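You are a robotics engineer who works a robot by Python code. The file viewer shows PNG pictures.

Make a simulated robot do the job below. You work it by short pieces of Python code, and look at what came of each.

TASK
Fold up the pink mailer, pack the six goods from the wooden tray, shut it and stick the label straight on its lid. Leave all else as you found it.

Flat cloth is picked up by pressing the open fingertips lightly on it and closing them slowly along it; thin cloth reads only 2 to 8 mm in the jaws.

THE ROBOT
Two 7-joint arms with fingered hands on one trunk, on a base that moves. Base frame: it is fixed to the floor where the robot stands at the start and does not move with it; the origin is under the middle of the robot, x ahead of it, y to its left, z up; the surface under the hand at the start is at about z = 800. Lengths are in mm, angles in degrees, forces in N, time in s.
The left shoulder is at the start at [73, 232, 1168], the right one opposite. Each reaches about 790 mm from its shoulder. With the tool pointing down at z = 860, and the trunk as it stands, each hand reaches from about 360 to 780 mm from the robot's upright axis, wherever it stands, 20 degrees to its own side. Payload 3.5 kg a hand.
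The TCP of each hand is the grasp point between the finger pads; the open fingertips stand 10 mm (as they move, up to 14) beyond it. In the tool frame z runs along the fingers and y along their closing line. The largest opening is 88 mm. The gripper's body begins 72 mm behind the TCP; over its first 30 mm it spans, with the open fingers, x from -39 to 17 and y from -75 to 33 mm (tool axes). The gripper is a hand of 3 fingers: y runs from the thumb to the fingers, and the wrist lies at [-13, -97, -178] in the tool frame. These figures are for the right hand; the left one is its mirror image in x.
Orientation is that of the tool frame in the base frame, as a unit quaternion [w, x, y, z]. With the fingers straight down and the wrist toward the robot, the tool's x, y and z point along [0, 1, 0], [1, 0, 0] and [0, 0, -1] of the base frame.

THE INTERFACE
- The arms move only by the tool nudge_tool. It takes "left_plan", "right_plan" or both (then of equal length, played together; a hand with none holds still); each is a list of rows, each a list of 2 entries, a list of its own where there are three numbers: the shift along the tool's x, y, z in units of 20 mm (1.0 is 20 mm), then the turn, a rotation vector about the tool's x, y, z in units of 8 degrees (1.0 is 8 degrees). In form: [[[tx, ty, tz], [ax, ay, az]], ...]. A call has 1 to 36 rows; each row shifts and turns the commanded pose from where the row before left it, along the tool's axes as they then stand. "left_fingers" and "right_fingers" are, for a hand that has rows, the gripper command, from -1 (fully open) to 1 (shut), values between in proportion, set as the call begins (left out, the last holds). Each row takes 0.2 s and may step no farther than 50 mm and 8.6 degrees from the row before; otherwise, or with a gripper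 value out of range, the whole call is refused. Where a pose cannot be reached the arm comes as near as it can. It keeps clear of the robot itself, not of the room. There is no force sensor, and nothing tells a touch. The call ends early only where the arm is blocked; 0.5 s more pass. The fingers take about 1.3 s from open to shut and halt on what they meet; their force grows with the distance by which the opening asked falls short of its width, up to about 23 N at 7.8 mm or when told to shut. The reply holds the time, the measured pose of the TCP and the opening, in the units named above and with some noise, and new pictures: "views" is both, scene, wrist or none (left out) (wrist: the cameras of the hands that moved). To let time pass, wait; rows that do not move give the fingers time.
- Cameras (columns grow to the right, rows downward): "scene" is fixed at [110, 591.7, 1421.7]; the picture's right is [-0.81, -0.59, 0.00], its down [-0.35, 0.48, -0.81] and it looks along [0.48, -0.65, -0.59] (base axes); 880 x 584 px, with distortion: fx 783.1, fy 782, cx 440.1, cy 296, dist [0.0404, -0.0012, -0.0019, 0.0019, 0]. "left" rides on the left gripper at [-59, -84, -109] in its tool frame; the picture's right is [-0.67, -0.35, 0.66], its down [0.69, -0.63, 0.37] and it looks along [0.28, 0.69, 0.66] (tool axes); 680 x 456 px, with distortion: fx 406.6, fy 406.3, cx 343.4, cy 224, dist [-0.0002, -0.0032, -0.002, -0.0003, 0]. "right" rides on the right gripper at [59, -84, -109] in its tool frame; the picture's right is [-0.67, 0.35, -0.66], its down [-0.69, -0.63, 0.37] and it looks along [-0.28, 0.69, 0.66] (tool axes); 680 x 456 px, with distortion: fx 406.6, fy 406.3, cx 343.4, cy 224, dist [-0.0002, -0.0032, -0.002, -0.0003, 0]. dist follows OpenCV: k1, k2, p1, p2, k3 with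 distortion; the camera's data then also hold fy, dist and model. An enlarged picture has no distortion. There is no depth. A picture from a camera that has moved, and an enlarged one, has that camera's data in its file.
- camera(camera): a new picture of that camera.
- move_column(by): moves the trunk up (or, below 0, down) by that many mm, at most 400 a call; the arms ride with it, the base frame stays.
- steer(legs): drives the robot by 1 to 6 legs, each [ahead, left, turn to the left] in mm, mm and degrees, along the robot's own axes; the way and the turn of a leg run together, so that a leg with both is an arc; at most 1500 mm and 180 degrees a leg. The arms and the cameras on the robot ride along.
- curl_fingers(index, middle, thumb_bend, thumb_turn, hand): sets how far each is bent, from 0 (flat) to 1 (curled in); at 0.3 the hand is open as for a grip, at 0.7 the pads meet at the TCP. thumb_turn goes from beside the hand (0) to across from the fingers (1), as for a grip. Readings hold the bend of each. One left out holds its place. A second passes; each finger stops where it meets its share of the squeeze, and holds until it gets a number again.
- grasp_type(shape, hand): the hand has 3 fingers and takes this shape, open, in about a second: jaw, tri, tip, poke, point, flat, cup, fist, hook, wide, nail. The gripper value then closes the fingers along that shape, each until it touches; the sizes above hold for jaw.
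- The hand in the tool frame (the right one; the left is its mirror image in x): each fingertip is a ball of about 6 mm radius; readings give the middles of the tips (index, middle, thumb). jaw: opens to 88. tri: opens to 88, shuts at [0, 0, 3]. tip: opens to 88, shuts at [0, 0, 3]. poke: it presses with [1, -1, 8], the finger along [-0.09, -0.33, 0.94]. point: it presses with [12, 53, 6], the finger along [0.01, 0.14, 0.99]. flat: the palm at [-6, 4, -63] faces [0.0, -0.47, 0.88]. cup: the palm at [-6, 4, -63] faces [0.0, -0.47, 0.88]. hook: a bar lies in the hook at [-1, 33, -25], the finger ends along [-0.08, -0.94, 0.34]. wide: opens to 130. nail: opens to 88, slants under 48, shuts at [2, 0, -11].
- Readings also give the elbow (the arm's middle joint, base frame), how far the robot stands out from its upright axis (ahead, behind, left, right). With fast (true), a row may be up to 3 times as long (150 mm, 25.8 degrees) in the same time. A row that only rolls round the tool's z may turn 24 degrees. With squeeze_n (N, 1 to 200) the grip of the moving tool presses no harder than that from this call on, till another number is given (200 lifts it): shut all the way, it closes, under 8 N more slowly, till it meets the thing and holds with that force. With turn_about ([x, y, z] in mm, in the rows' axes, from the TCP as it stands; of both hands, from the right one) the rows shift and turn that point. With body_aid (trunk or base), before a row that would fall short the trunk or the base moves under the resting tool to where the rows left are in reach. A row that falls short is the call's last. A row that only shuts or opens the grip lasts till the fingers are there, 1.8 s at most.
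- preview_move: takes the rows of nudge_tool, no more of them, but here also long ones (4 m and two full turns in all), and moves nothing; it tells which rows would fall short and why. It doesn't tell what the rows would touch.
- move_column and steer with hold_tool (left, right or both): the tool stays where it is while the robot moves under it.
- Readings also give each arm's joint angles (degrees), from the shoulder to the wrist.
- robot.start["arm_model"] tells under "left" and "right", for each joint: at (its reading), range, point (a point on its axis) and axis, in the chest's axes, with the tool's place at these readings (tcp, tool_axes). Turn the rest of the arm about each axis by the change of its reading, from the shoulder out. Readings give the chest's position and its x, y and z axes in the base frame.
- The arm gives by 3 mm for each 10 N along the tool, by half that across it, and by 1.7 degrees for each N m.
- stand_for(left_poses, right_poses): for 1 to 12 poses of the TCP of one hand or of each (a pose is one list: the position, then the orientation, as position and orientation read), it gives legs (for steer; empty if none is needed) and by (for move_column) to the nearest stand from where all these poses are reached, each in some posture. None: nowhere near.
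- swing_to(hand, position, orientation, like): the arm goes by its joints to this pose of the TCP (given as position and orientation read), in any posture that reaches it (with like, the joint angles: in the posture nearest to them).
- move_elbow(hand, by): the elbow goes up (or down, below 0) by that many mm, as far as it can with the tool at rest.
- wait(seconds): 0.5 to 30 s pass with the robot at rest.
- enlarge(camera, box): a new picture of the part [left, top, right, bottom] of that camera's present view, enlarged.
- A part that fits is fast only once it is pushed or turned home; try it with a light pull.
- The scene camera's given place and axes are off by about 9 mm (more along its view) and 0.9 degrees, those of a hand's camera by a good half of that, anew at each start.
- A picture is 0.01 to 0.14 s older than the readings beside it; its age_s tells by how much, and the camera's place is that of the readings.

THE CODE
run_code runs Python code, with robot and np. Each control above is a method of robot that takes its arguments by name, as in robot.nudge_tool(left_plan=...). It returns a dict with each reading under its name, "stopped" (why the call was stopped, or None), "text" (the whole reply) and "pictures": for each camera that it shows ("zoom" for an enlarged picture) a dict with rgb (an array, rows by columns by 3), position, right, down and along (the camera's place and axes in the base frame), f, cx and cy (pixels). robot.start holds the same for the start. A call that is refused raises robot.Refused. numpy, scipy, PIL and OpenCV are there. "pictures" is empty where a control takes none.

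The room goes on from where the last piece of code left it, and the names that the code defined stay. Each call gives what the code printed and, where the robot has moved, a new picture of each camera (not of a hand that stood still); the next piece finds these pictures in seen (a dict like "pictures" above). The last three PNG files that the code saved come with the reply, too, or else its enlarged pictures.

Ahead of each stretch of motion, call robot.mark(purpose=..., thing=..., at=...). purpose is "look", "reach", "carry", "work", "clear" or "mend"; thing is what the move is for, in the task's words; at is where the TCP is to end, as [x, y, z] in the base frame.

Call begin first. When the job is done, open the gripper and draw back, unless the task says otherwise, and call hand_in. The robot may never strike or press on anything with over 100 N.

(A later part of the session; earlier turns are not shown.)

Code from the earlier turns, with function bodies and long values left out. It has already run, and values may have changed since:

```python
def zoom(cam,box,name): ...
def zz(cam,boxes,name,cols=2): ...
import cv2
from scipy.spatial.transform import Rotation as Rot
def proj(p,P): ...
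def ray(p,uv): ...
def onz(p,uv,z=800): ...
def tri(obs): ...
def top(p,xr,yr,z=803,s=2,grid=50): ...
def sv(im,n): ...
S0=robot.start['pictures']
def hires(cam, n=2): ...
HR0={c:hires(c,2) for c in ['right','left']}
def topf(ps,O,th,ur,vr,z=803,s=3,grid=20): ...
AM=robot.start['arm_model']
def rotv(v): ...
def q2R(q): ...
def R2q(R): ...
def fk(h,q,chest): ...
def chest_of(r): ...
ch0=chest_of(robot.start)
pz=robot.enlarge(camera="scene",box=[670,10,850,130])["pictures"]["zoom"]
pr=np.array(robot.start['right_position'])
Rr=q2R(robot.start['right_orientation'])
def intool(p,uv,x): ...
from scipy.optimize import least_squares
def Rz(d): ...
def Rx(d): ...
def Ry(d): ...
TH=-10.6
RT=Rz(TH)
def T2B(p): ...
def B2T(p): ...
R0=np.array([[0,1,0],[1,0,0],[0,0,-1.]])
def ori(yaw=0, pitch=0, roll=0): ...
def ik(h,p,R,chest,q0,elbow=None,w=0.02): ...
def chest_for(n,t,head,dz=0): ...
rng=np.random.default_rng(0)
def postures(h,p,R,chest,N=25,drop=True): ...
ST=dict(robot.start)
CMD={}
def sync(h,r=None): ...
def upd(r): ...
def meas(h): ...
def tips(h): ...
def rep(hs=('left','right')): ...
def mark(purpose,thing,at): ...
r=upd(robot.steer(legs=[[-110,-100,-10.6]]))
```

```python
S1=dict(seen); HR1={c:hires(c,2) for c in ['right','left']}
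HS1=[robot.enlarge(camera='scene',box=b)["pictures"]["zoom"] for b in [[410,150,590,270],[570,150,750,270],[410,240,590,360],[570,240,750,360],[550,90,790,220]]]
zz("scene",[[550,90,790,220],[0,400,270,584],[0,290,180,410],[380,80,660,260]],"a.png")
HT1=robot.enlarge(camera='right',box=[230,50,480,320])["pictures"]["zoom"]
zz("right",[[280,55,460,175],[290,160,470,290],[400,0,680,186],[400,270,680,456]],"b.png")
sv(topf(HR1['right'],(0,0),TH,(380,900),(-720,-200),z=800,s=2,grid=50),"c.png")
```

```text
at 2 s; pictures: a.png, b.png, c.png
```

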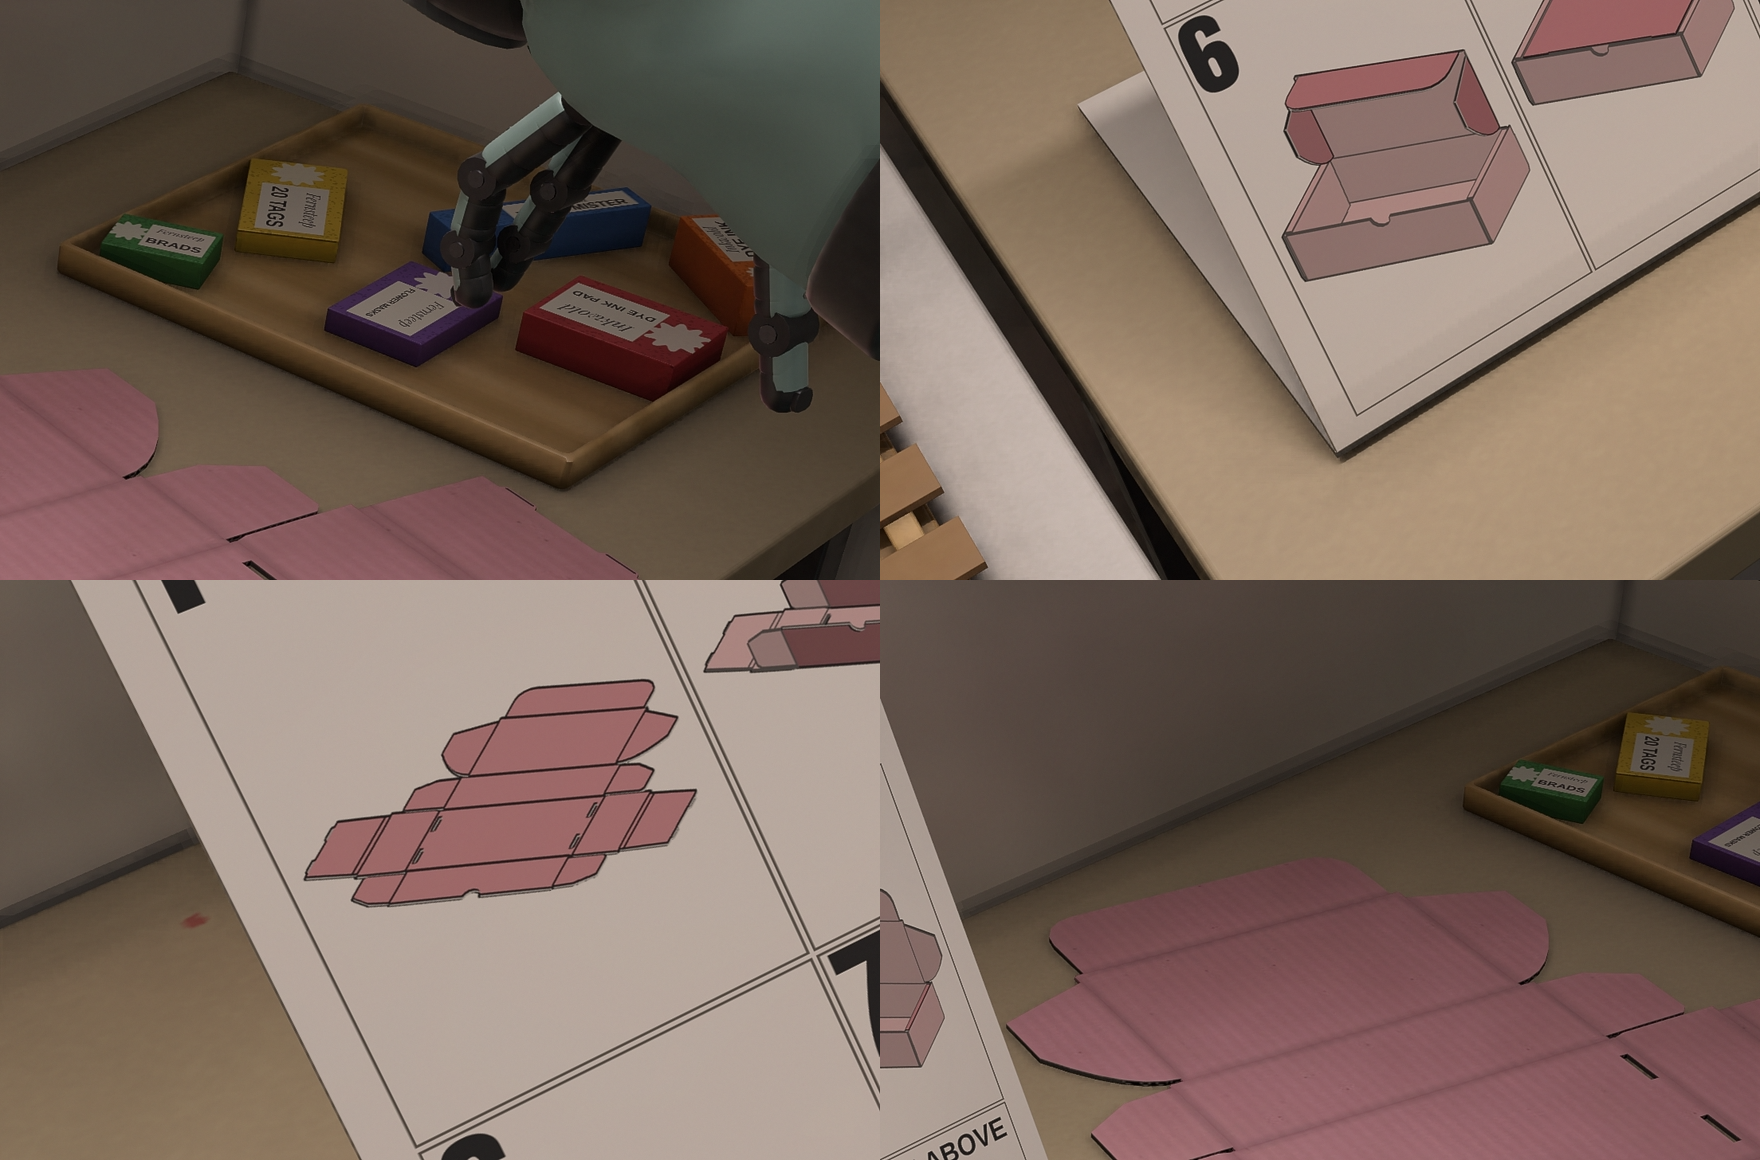

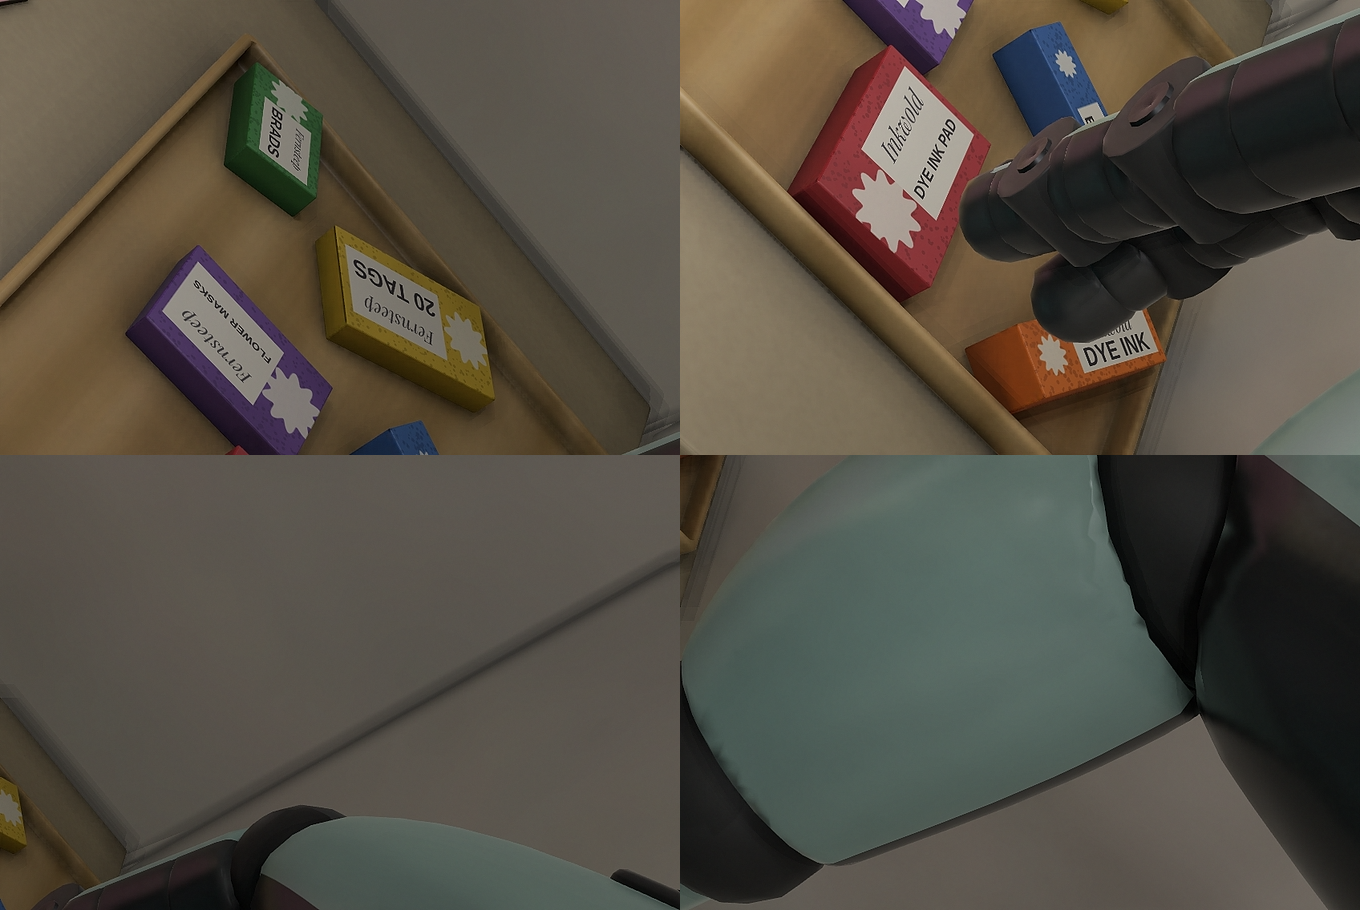

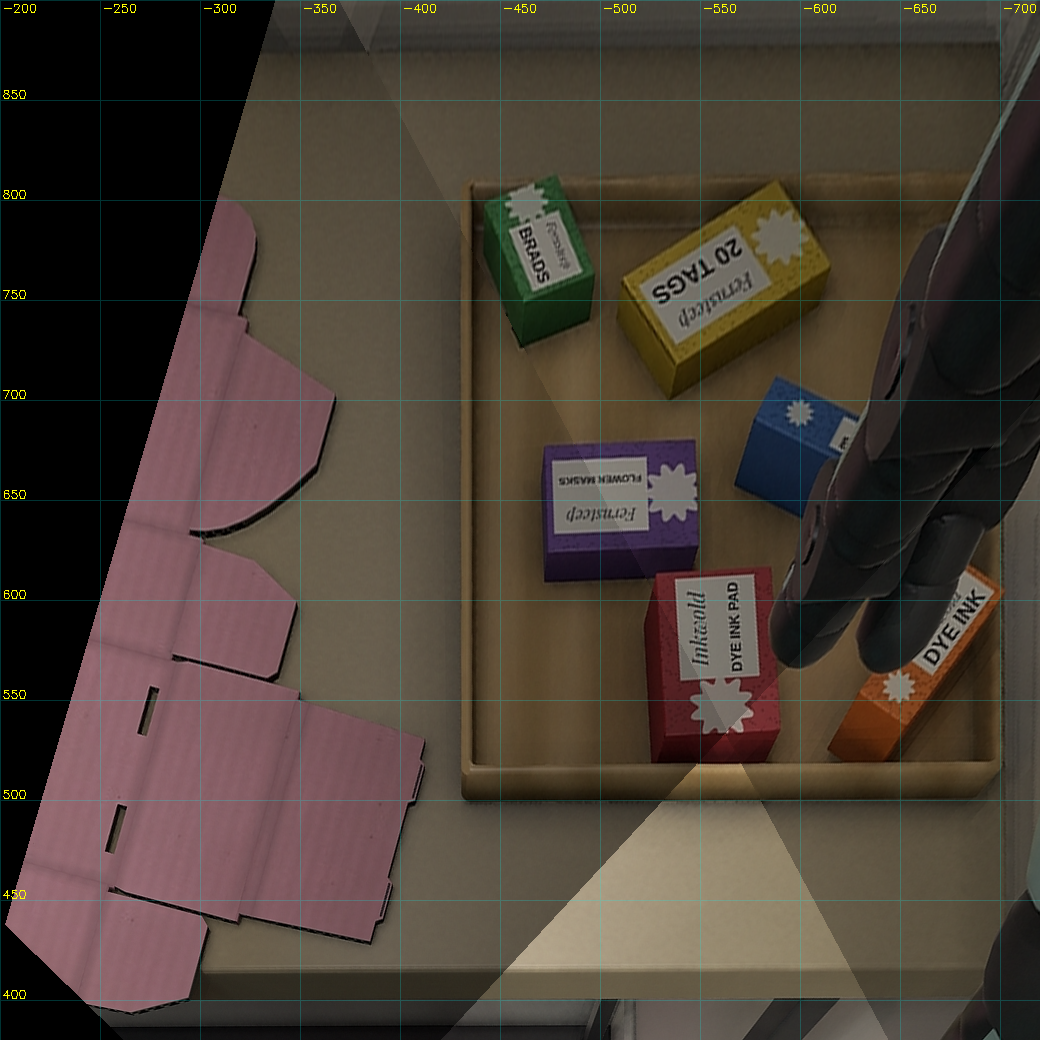

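```python
im=HR0['left'][2]['rgb']; sv(cv2.resize(im[250:455,0:330],None,fx=4,fy=4,interpolation=cv2.INTER_CUBIC),"a.png")
zz("left",[[0,280,260,456],[100,280,360,456],[200,0,460,176],[0,0,260,176]],"b.png")
sv(topf(S1['scene'],(0,0),TH,(380,900),(-720,750),z=800,s=1.1,grid=50),"c.png")
```

```text
at 2 s; pictures: a.png, b.png, c.png
```

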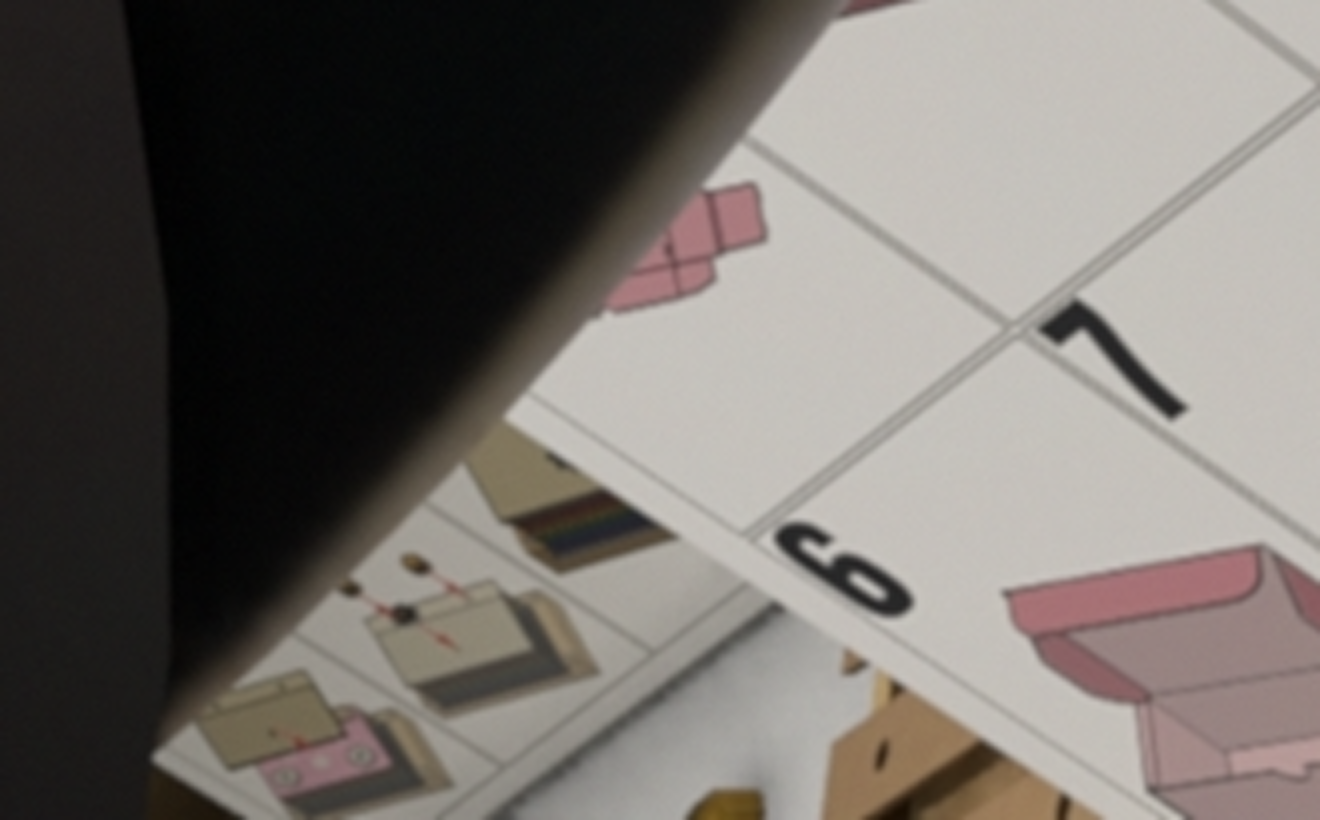

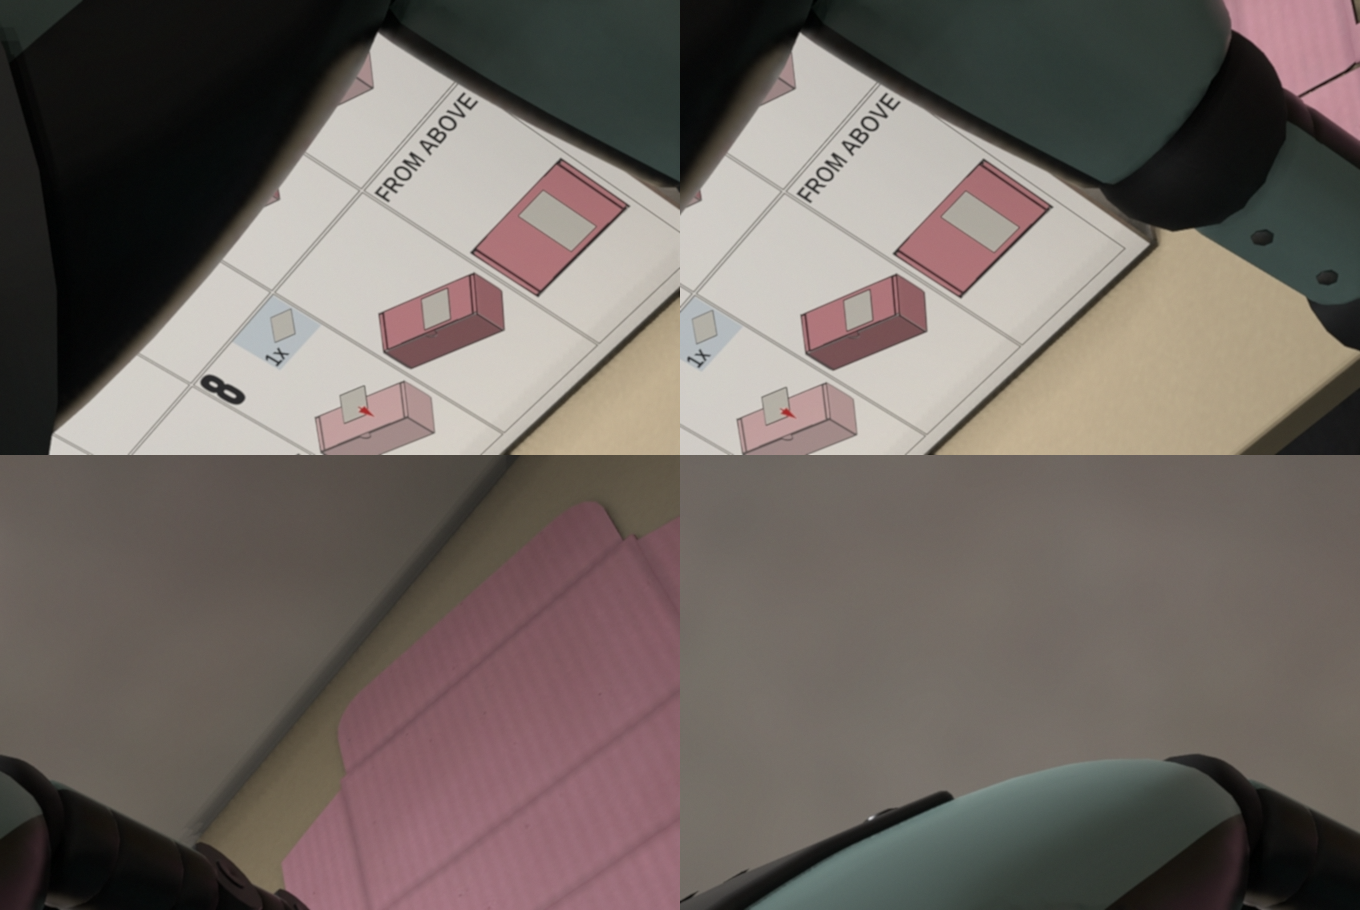

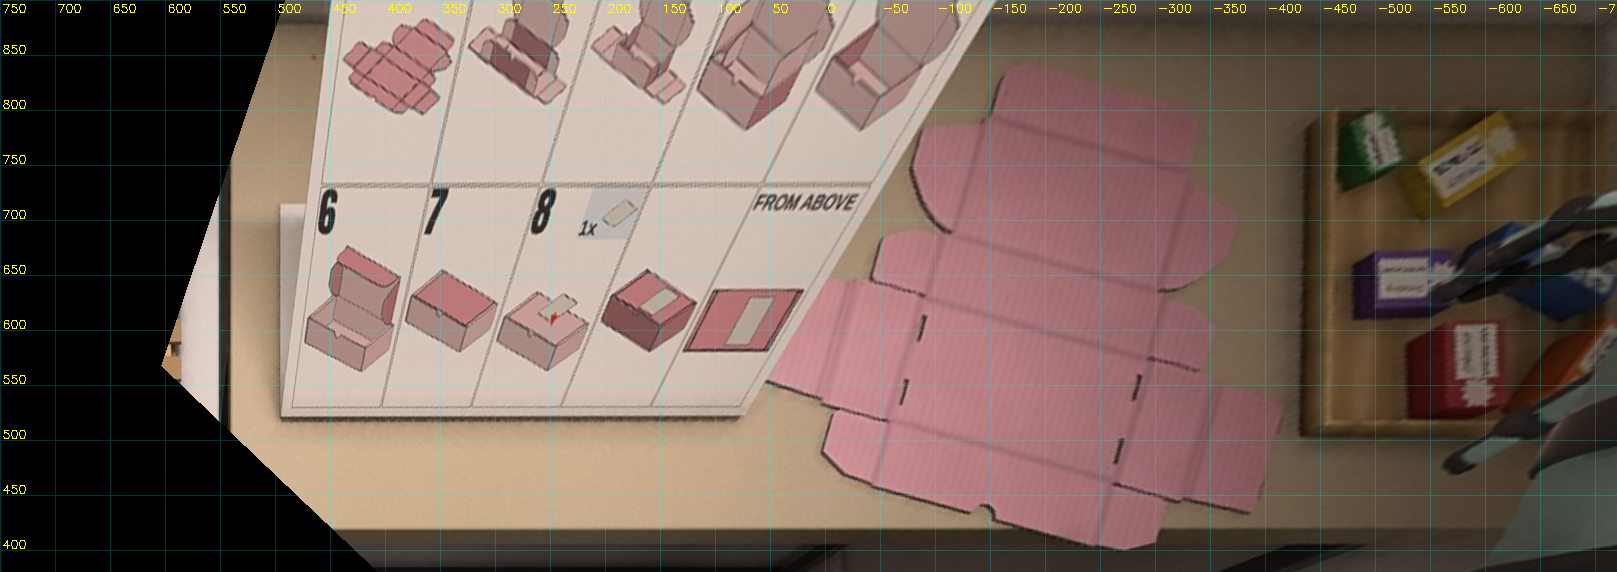

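```python
from scipy import ndimage as ndi
def pinkpts(p,step=3):
    im=p['rgb'].astype(np.float32); s=im[...,0]+im[...,2]-2*im[...,1]
    s=cv2.GaussianBlur(s,(0,0),0.7)
    hi=cv2.dilate(cv2.GaussianBlur(s,(0,0),1.5),np.ones((9,9))); lo=cv2.erode(cv2.GaussianBlur(s,(0,0),1.5),np.ones((9,9)))
    d=s-(hi+lo)/2; ok=(hi>35)&(hi-lo>28)
    pts=[]
    a,b=d[:,:-1],d[:,1:]; m=(a*b<0)&ok[:,:-1]&(np.abs(a-b)>4); r,c=np.nonzero(m); pts.append(np.c_[c+a[m]/(a[m]-b[m]),r])
    a,b=d[:-1],d[1:]; m=(a*b<0)&ok[:-1]&(np.abs(a-b)>4); r,c=np.nonzero(m); pts.append(np.c_[c,r+a[m]/(a[m]-b[m])])
    return np.vstack(pts)[::step]
def normxy(p,uv):
    K=np.array([[p['f'],0,p['cx']],[0,p.get('fy',p['f']),p['cy']],[0,0,1]],float)
    d=p.get('dist'); d=np.zeros(5) if d is None else np.array(d,float)
    xy=cv2.undistortPoints(np.asarray(uv,float).reshape(-1,1,2),K,d)[:,0]; return np.c_[xy,np.ones(len(xy))]
CAL={'scene':np.zeros(6),'left':np.zeros(6),'right':np.zeros(6)}
def campose(p,c):
    Rc=np.c_[p['right'],p['down'],p['along']]; U,_,Vt=np.linalg.svd(Rc); Rc=U@Vt
    return RT.T@(p['position']+Rc@c[:3]), RT.T@Rc@rotv(np.radians(c[3:]))
shape0=dict(uF=120,uT=287,vT=94,vW=151.5,vE=160,uE0=62,uS=60,vI=238.5,uI0=56,uI1=52,w0=224,w1=206,e0=118,e1=116,e2=102,sv0=101.5,sv1=106,su0=19,su1=43)
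SK=list(shape0)
def segs(s):
    s=dict(zip(SK,s)); L=[((s['uT'],0),(s['uT'],68)),((260,s['vT']),(235,s['vT'])),((s['w0'],99),(s['w1'],s['vW'])),((202,s['vW']),(174,s['vW'])),((-s['uF'],16),(-s['uF'],104)),((12,s['vI']),(0,s['vI'])),((-12,s['vI']),(0,s['vI']))]
    for g in(1,-1):
        L+=[((g*s['e0'],108),(g*s['e1'],134)),((g*s['e1'],134),(g*s['e2'],s['vE'])),((g*100,s['vE']),(g*68,s['vE'])),((g*s['uI0'],176),(g*s['uI1'],237)),
            ((g*s['su0'],s['sv0']),(g*s['su1'],s['sv0'])),((g*s['su0'],s['sv1']),(g*s['su1'],s['sv1'])),((g*s['su0'],s['sv0']),(g*s['su0'],s['sv1'])),((g*s['su1'],s['sv0']),(g*s['su1'],s['sv1'])),((g*44,s['vI']),(g*51,s['vI']))]
    return np.array(L,float)
views=[('scene',p) for p in HS1[:4]]+[(c,p) for H in(HR0,HR1) for c in('left','right') for p in H[c]]
VD=[(c,p,normxy(p,pinkpts(p))) for c,p in views if len(pinkpts(p))>10]
def unpack(x): return x[:4],{'scene':x[4:10],'left':x[10:16],'right':x[16:22]},x[22:]
def uvof(x,c,p,xy):
    b,cal,s=unpack(x); o,Rc=campose(p,cal[c]); d=xy@Rc.T; P=o+d*((b[3]-o[2])/d[:,2])[:,None]
    q=(P-[b[0],b[1],0])@Rz(b[2]); return np.c_[q[:,0],np.abs(q[:,1])]
def assign(x,thr):
    A=[];S=segs(x[22:])
    for c,p,xy in VD:
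        q=uvof(x,c,p,xy); a=S[:,0];d=S[:,1]-a;L=np.linalg.norm(d,axis=1);e=d/L[:,None]
        w=q[:,None]-a; tt=(w*e).sum(-1); ds=np.abs(w[...,0]*e[:,1]-w[...,1]*e[:,0]); ds[(tt<1)|(tt>L-1)]=99
        k=ds.argmin(1); m=ds.min(1)<thr
        if thr>2.5: m&=L[k]>24.5
        A.append((c,p,xy[m],k[m]))
    return A
# own fingertips seen by the hand cameras, and by the scene camera
TIPOBS=[]
def addtip(cam,p,uv,P): TIPOBS.append((cam,p,normxy(p,[uv])[0],np.array(P)))
def resid(x,A):
    b,cal,s=unpack(x);S=segs(s);out=[]
    for c,p,xy,k in A:
        if len(k)==0: continue
        q=uvof(x,c,p,xy);a=S[k,0];d=S[k,1]-a;e=d/np.linalg.norm(d,axis=1)[:,None];w=q-a
        out.append((w[:,0]*e[:,1]-w[:,1]*e[:,0])/2.0)
    for c,p,xy,P in TIPOBS:
        o,Rc=campose(p,cal[c]); d=Rc.T@(P-o); out.append((d[:2]-xy[:2]*d[2])/0.8)
    out+= [cal['scene']/[5,5,8,.55,.55,.55],cal['left']/[3,3,4.5,.33,.33,.33],cal['right']/[3,3,4.5,.33,.33,.33],(s-list(shape0.values()))/3,[(b[3]-803)/8]]
    return np.concatenate(out)
x=np.r_[540,-172,-14.9,803,np.zeros(18),list(shape0.values())].astype(float)
for thr in(9,6,4,2.4,1.5,1.2):
    A=assign(x,thr); x=least_squares(resid,x,args=(A,),loss='soft_l1',f_scale=1.0,max_nfev=25).x
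    r_=resid(x,A); print(thr,sum(len(a[3]) for a in A),np.median(np.abs(r_))*2,x[:4].round(2))
b,cal,s=unpack(x); print({k:v.round(2) for k,v in cal.items()}); print(dict(zip(SK,s.round(1))))
def fix(p,cam):
    o,Rc=campose(p,CAL[cam]); q=dict(p); q['position']=o; q['right'],q['down'],q['along']=Rc.T; return q   # in table frame
CAL.update({k:v.copy() for k,v in cal.items()})
sv(topf([fix(p,'scene') for p in HS1[:4]],b[:2],b[2],(-140,300),(-260,260),z=b[3]),"a.png")
sv(topf([fix(p,'left') for p in HR1['left']],b[:2],b[2],(-140,300),(-260,260),z=b[3]),"b.png")
```

```text
9 3052 0.18246705187392553 [ 541.53 -172.97  -14.76  804.31]
6 3214 0.14265341775524215 [ 545.65 -174.27  -14.72  801.1 ]
4 3198 0.13869498718339912 [ 545.98 -174.41  -14.73  801.02]
2.4 4099 0.17324076844067804 [ 545.65 -174.61  -14.75  801.51]
1.5 4046 0.14643605016194527 [ 546.48 -175.3   -14.74  800.47]
1.2 4101 0.15232311241595653 [ 546.43 -175.25  -14.74  800.34]
{'scene': array([-0.2 , -7.58, -6.96, -0.5 , -0.1 , -0.65]), 'left': array([ 6.43, -1.7 , -2.16, -0.23, -0.38, -0.16]), 'right': array([ 2.19,  0.59, 16.92,  0.56,  0.06, -0.1 ])}
{'uF': np.float64(118.3), 'uT': np.float64(284.0), 'vT': np.float64(93.0), 'vW': np.float64(149.7), 'vE': np.float64(158.2), 'uE0': np.float64(62.0), 'uS': np.float64(60.0), 'vI': np.float64(236.5), 'uI0': np.float64(54.2), 'uI1': np.float64(51.2), 'w0': np.float64(221.9), 'w1': np.float64(203.9), 'e0': np.float64(116.2), 'e1': np.float64(114.1), 'e2': np.float64(100.0), 'sv0': np.float64(99.9), 'sv1': np.float64(104.5), 'su0': np.float64(18.0), 'su1': np.float64(41.8)}
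at 2 s; pictures: a.png, b.png
```

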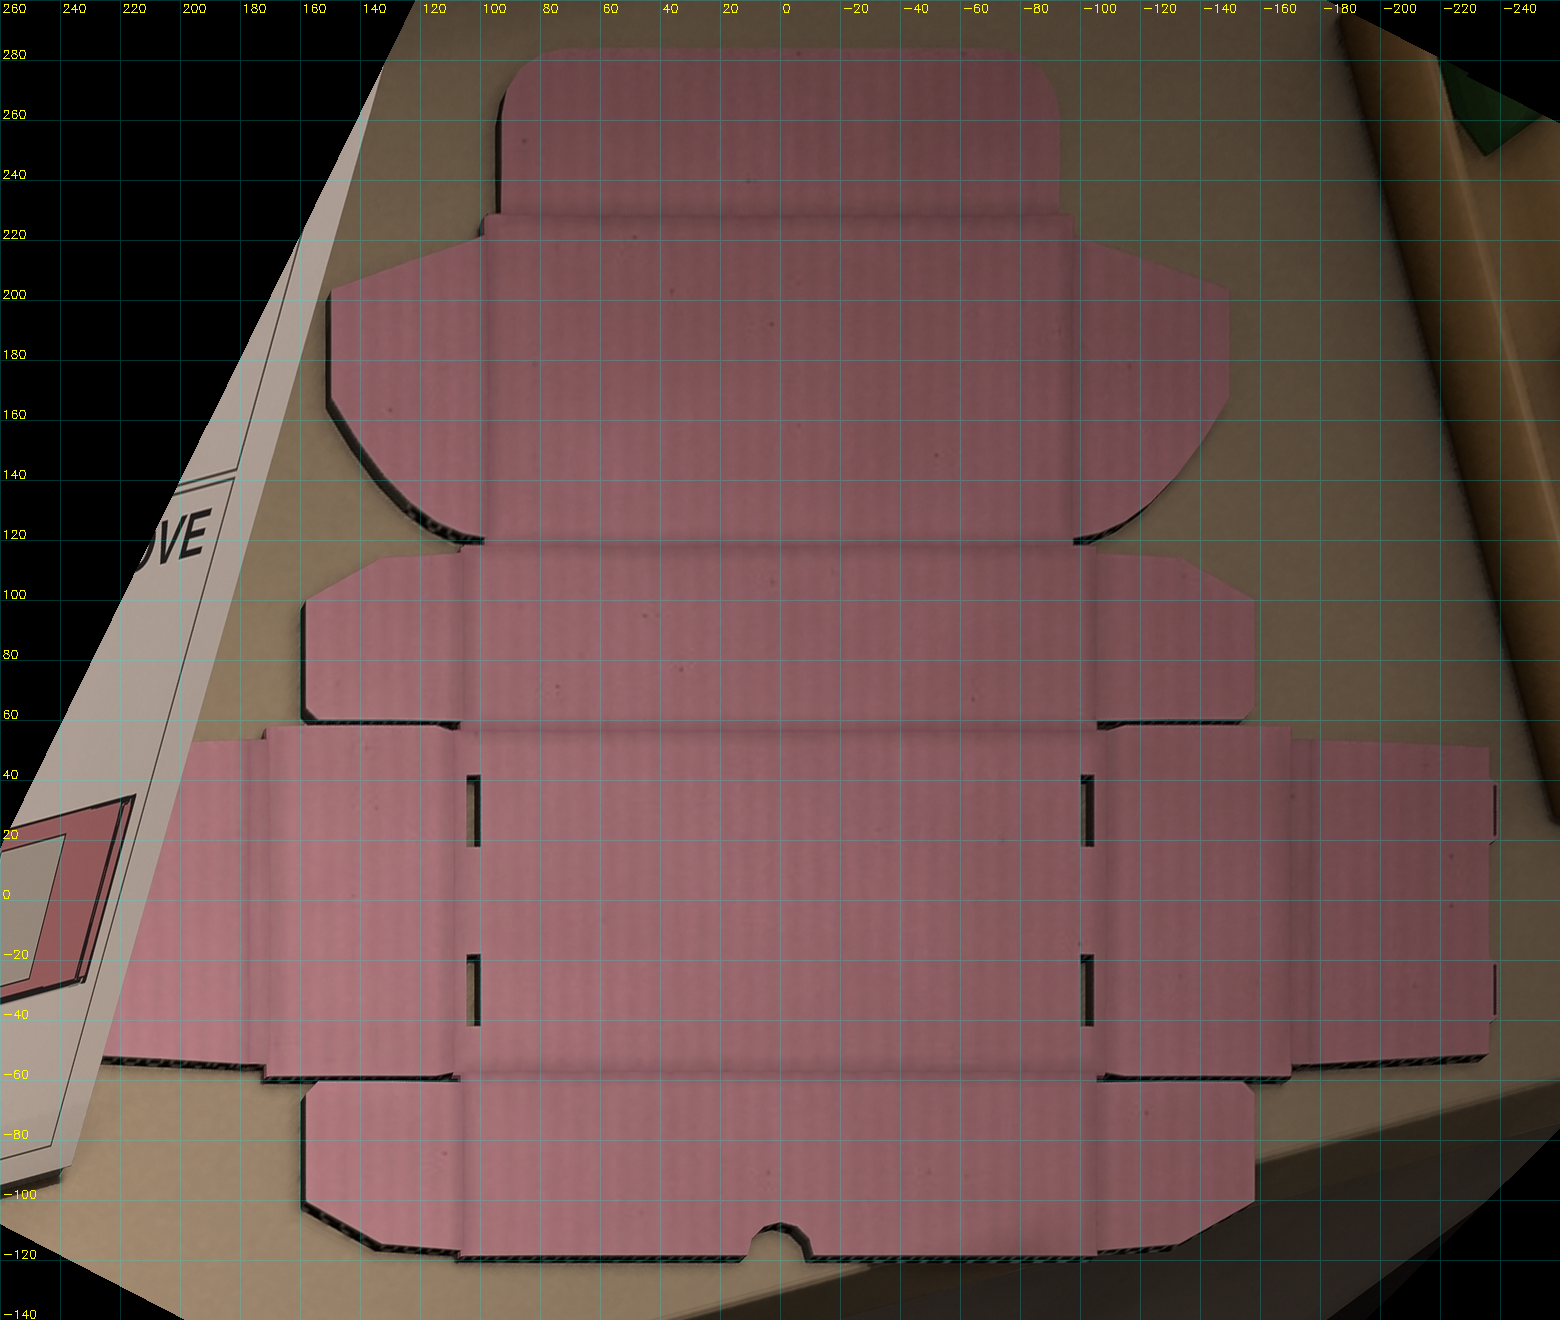

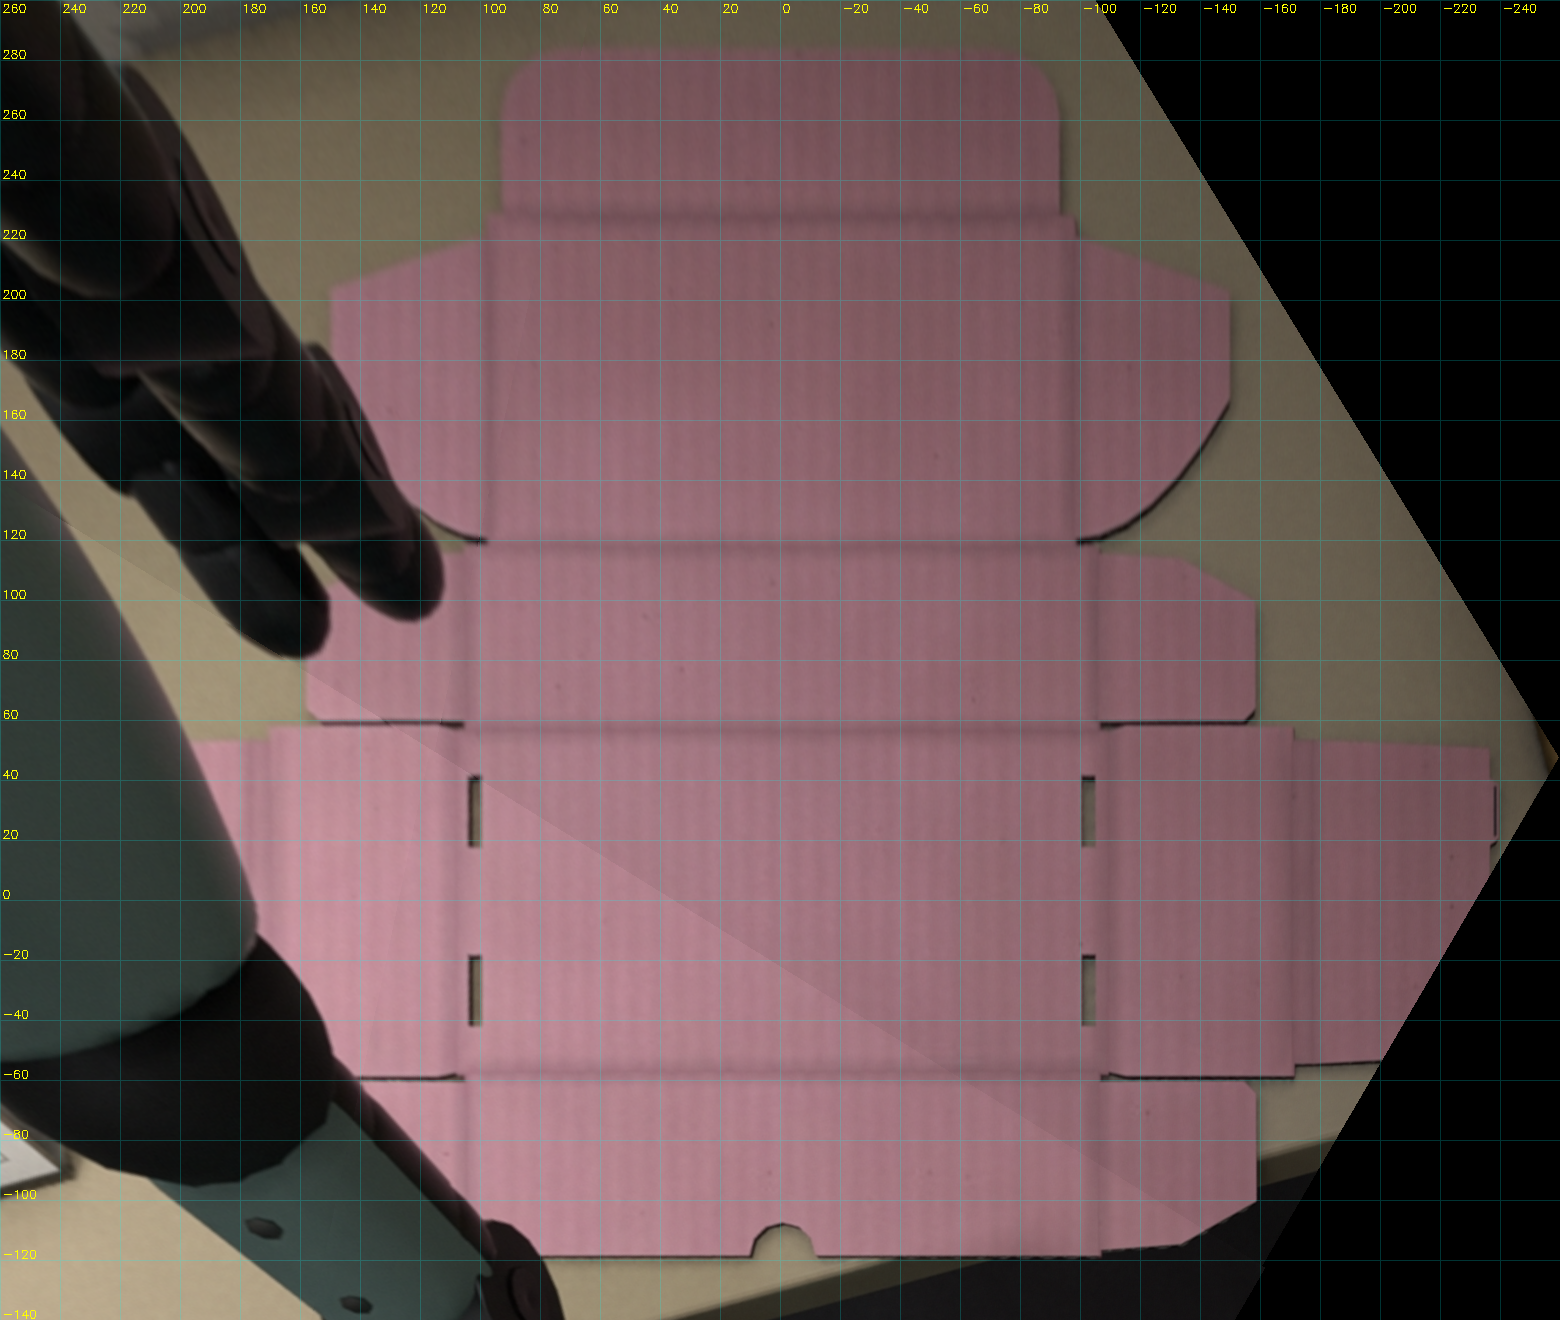

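```python
def drawtips(q,hs,im=None,col=(0,255,0)):
    im=q['rgb'].copy() if im is None else im
    for h in hs:
        for P in tips(h):
            uv=proj(q,P); d=(P-q['position'])@q['along']
            if d>20 and abs(uv).max()<5000: cv2.circle(im,(int(uv[0]*16),int(uv[1]*16)),int(6/d*q['f']*16),col,1,cv2.LINE_AA,4)
    return im
def raw(p):
    o,Rc=campose(p,np.zeros(6)); q=dict(p); q['position']=o; q['right'],q['down'],q['along']=Rc.T; return q
Z=[('right',[345,195,455,268],'right'),('left',[255,165,365,238],'left'),('left',[360,370,470,443],'left'),('scene',[660,110,790,196],'right')]
ZP=[robot.enlarge(camera=c,box=bx)["pictures"]["zoom"] for c,bx,h in Z]
ims=[]
for (c,bx,h),p in zip(Z,ZP):
    h='left' if c=='scene' else h
    im=np.clip(p['rgb'].astype(float)*1.8,0,255).astype(np.uint8)
    drawtips(raw(p),[h],im,(255,0,0)); drawtips(fix(p,c),[h],im); ims.append(im)
    print(c,[proj(raw(p),P).round(0) for P in tips(h)],im.shape)
sv(np.hstack(ims[:2]),"a.png");sv(ims[2],"b.png");sv(ims[3],"c.png")
```

```text
right [array([ 98., 106.]), array([220., 229.]), array([-497., 1503.])] (455, 680, 3)
left [array([406., 301.]), array([292., 428.]), array([ 985., 1687.])] (455, 680, 3)
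left [array([-242., -967.]), array([-356., -840.]), array([334., 414.])] (455, 680, 3)
scene [array([170., 270.]), array([119., 299.]), array([685., 473.])] (580, 880, 3)
at 2 s; pictures: a.png, b.png, c.png
```

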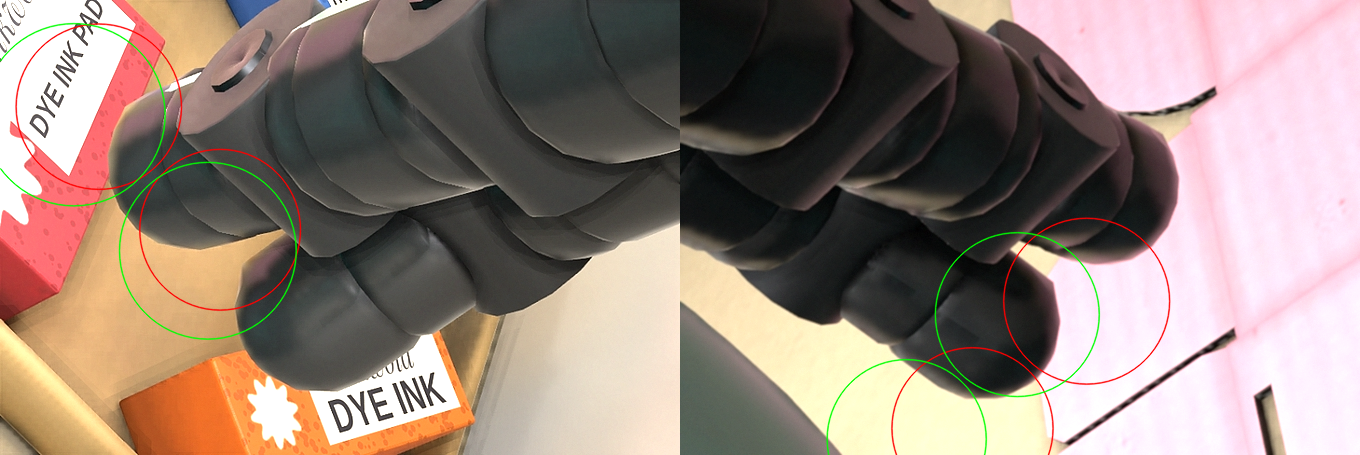

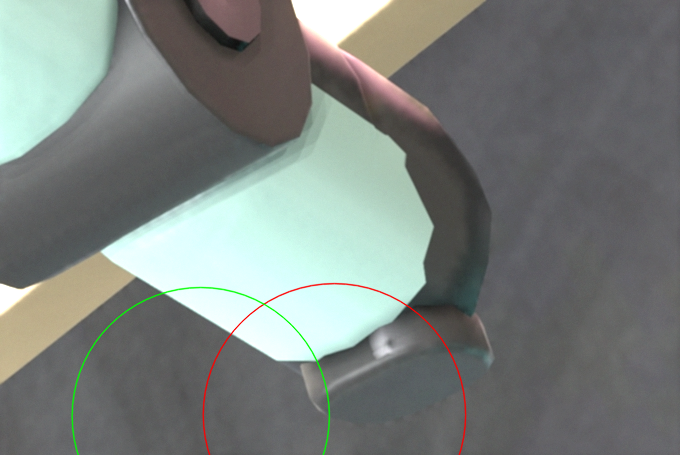

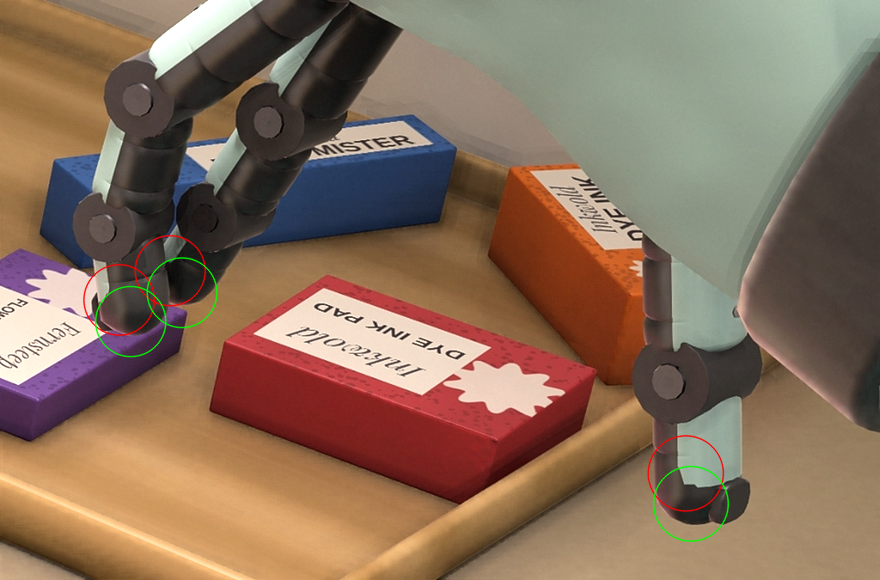

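```python
TIPOBS=[]
tr,tl=tips('right'),tips('left')
addtip('right',ZP[0],(190,168),tr[0]);addtip('right',ZP[0],(317,310),tr[1])
addtip('left',ZP[1],(418,183),tl[0]);addtip('left',ZP[1],(300,317),tl[1]);addtip('left',ZP[2],(362,235),tl[2])
addtip('scene',ZP[3],(186,270),tl[0]);addtip('scene',ZP[3],(134,299),tl[1]);addtip('scene',ZP[3],(700,487),tl[2])
def resid(x,A,w=4.0):
    b,cal,s=unpack(x);S=segs(s);out=[]
    for c,p,xy,k in A:
        if len(k)==0: continue
        q=uvof(x,c,p,xy);a=S[k,0];d=S[k,1]-a;e=d/np.linalg.norm(d,axis=1)[:,None];w_=q-a
        out.append((w_[:,0]*e[:,1]-w_[:,1]*e[:,0])/w)
    for c,p,xy,P in TIPOBS:
        o,Rc=campose(p,cal[c]); d=Rc.T@(P-o); out.append((d[:2]-xy[:2]*d[2])/0.6)
    out+= [cal['scene']/[5,5,8,.55,.55,.55],cal['left']/[3,3,4.5,.33,.33,.33],cal['right']/[3,3,4.5,.33,.33,.33],(s-list(shape0.values()))/3,[(b[3]-803)/8]]
    return np.concatenate(out)
for thr in(1.5,1.5):
    A=assign(x,thr); sol=least_squares(resid,x,args=(A,),max_nfev=30); x=sol.x
    r_=resid(x,A); n_=sum(len(a[3]) for a in A); print(n_,np.median(np.abs(r_[:n_]))*4,x[:4].round(2),(r_[n_:n_+16]*.6).round(1))
print(np.sqrt(np.diag(np.linalg.inv(sol.jac.T@sol.jac)))[:22].round(2))
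b,cal,s=unpack(x); print({k:v.round(2) for k,v in cal.items()}); print({k:float(v) for k,v in zip(SK,s.round(1))})
CAL.update({k:v.copy() for k,v in cal.items()})
sv(np.vstack([topf([fix(p,c) for p in H],(0,0),0,(390,450),(-420,60),z=b[3]-3,grid=10) for c,H in [('scene',HS1[:4]),('left',HR1['left']),('right',HR1['right']),('right',HR0['right']),('left',HR0['left'])]]),"a.png")
```

```text
4110 0.16926870295442065 [ 540.7  -166.2   -14.57  802.12] [-0.3  0.8 -0.3  0.1  0.   0.7  0.4  0.3 -1.3 -0.3  0.2  0.2  0.4  0.1
 -0.9 -1. ]
4094 0.16420151807815841 [ 540.7  -166.19  -14.57  802.12] [-0.3  0.8 -0.3  0.1  0.   0.7  0.4  0.3 -1.3 -0.3  0.2  0.2  0.4  0.1
 -0.9 -1. ]
[0.82 0.5  0.07 0.71 2.1  1.02 1.68 0.06 0.13 0.05 0.46 0.52 0.71 0.11
 0.09 0.09 0.58 0.53 0.79 0.1  0.13 0.07]
{'scene': array([-0.93, -3.32, -9.78, -0.53, -0.14, -0.77]), 'left': array([-0.23,  7.02, -1.91, -0.28, -0.17, -0.21]), 'right': array([-5.11, -2.98, 12.92,  0.8 , -0.06, -0.13])}
{'uF': 117.5, 'uT': 281.9, 'vT': 92.4, 'vW': 148.9, 'vE': 157.4, 'uE0': 62.0, 'uS': 60.0, 'vI': 235.3, 'uI0': 53.9, 'uI1': 50.8, 'w0': 220.3, 'w1': 202.5, 'e0': 115.6, 'e1': 113.2, 'e2': 99.2, 'sv0': 99.4, 'sv1': 103.9, 'su0': 17.9, 'su1': 41.6}
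at 2 s; pictures: a.png
```

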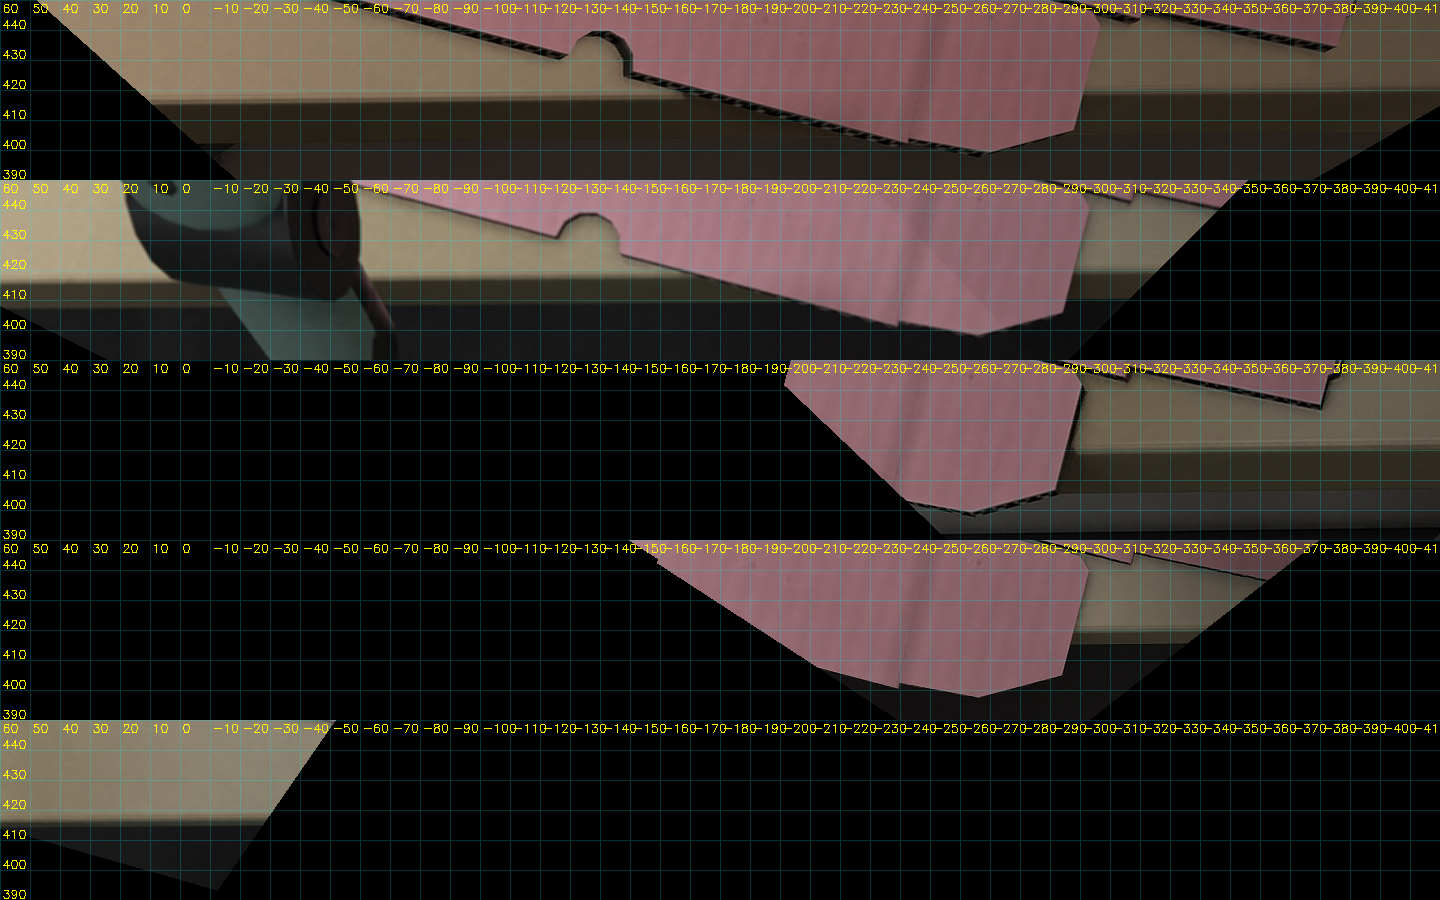

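```python
ZB=802.3
BX=np.array([540.7,-166.2,-14.57])
def bx(u,v,z=0,B=None):
    B=BX if B is None else B; return np.array([B[0],B[1],ZB])+Rz(B[2])@np.array([u,v,z],float)
def ikT(h,p,R,q0,elbow=None,w=0.02):
    q,e,pts=ik(h,T2B(p),RT@R,chest_of(ST),np.array(q0,float),None if elbow is None else T2B(elbow),w); return q,e,B2T(pts)
def jpath(h,q0,q1,n=9):
    for a in np.linspace(0,1,n):
        p,R,pts,_=fk(h,(1-a)*np.array(q0)+a*np.array(q1),chest_of(ST)); print('  tcp',B2T(p).round(0),'wrist',B2T(pts[5]).round(0),'elbow',B2T(pts[3]).round(0))
pL=bx(-3,10,90);RL=ori(-24.6,1.3)
qL,e,pts=ikT('left',pL,RL,[47,6,-21,81,42,-91,37],elbow=(200,130,950),w=0.004);print(qL.round(0),e,pts[3].round(0))
jpath('left',ST['left_joint angles'],qL)
qB,e,pts=ikT('left',pL,RL,[62,28,-53,82,-150,75,-150],elbow=(200,130,950),w=0.004);print(qB.round(0),e,pts[3].round(0))
```

```text
[ 69.   2. -26.  56.  45. -82.  40.] 0.0028725187156822514 [ 230.   69. 1013.]
  tcp [ 360. -162. 1024.] wrist [ 262. -150. 1202.] elbow [ 255.  128. 1273.]
  tcp [ 303. -259. 1030.] wrist [ 276. -167. 1208.] elbow [ 264.  118. 1241.]
  tcp [ 269. -340. 1096.] wrist [ 295. -177. 1214.] elbow [ 270.  109. 1208.]
  tcp [ 295. -380. 1196.] wrist [ 318. -179. 1215.] elbow [ 273.  101. 1174.]
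  tcp [ 386. -364. 1270.] wrist [ 347. -175. 1209.] elbow [ 271.   94. 1140.]
  tcp [ 505. -304. 1263.] wrist [ 378. -163. 1193.] elbow [ 266.   87. 1107.]
  tcp [ 593. -232. 1167.] wrist [ 409. -146. 1164.] elbow [ 258.   81. 1074.]
  tcp [ 604. -178. 1023.] wrist [ 436. -125. 1123.] elbow [ 245.   75. 1043.]
  tcp [ 540. -156.  892.] wrist [ 454. -102. 1068.] elbow [ 230.   69. 1013.]
[  76.   12.  -48.   57. -162.   74. -172.] 0.0044013994973277765 [ 252.  101. 1049.]
at 2 s; pictures: none, as the robot has not moved
```

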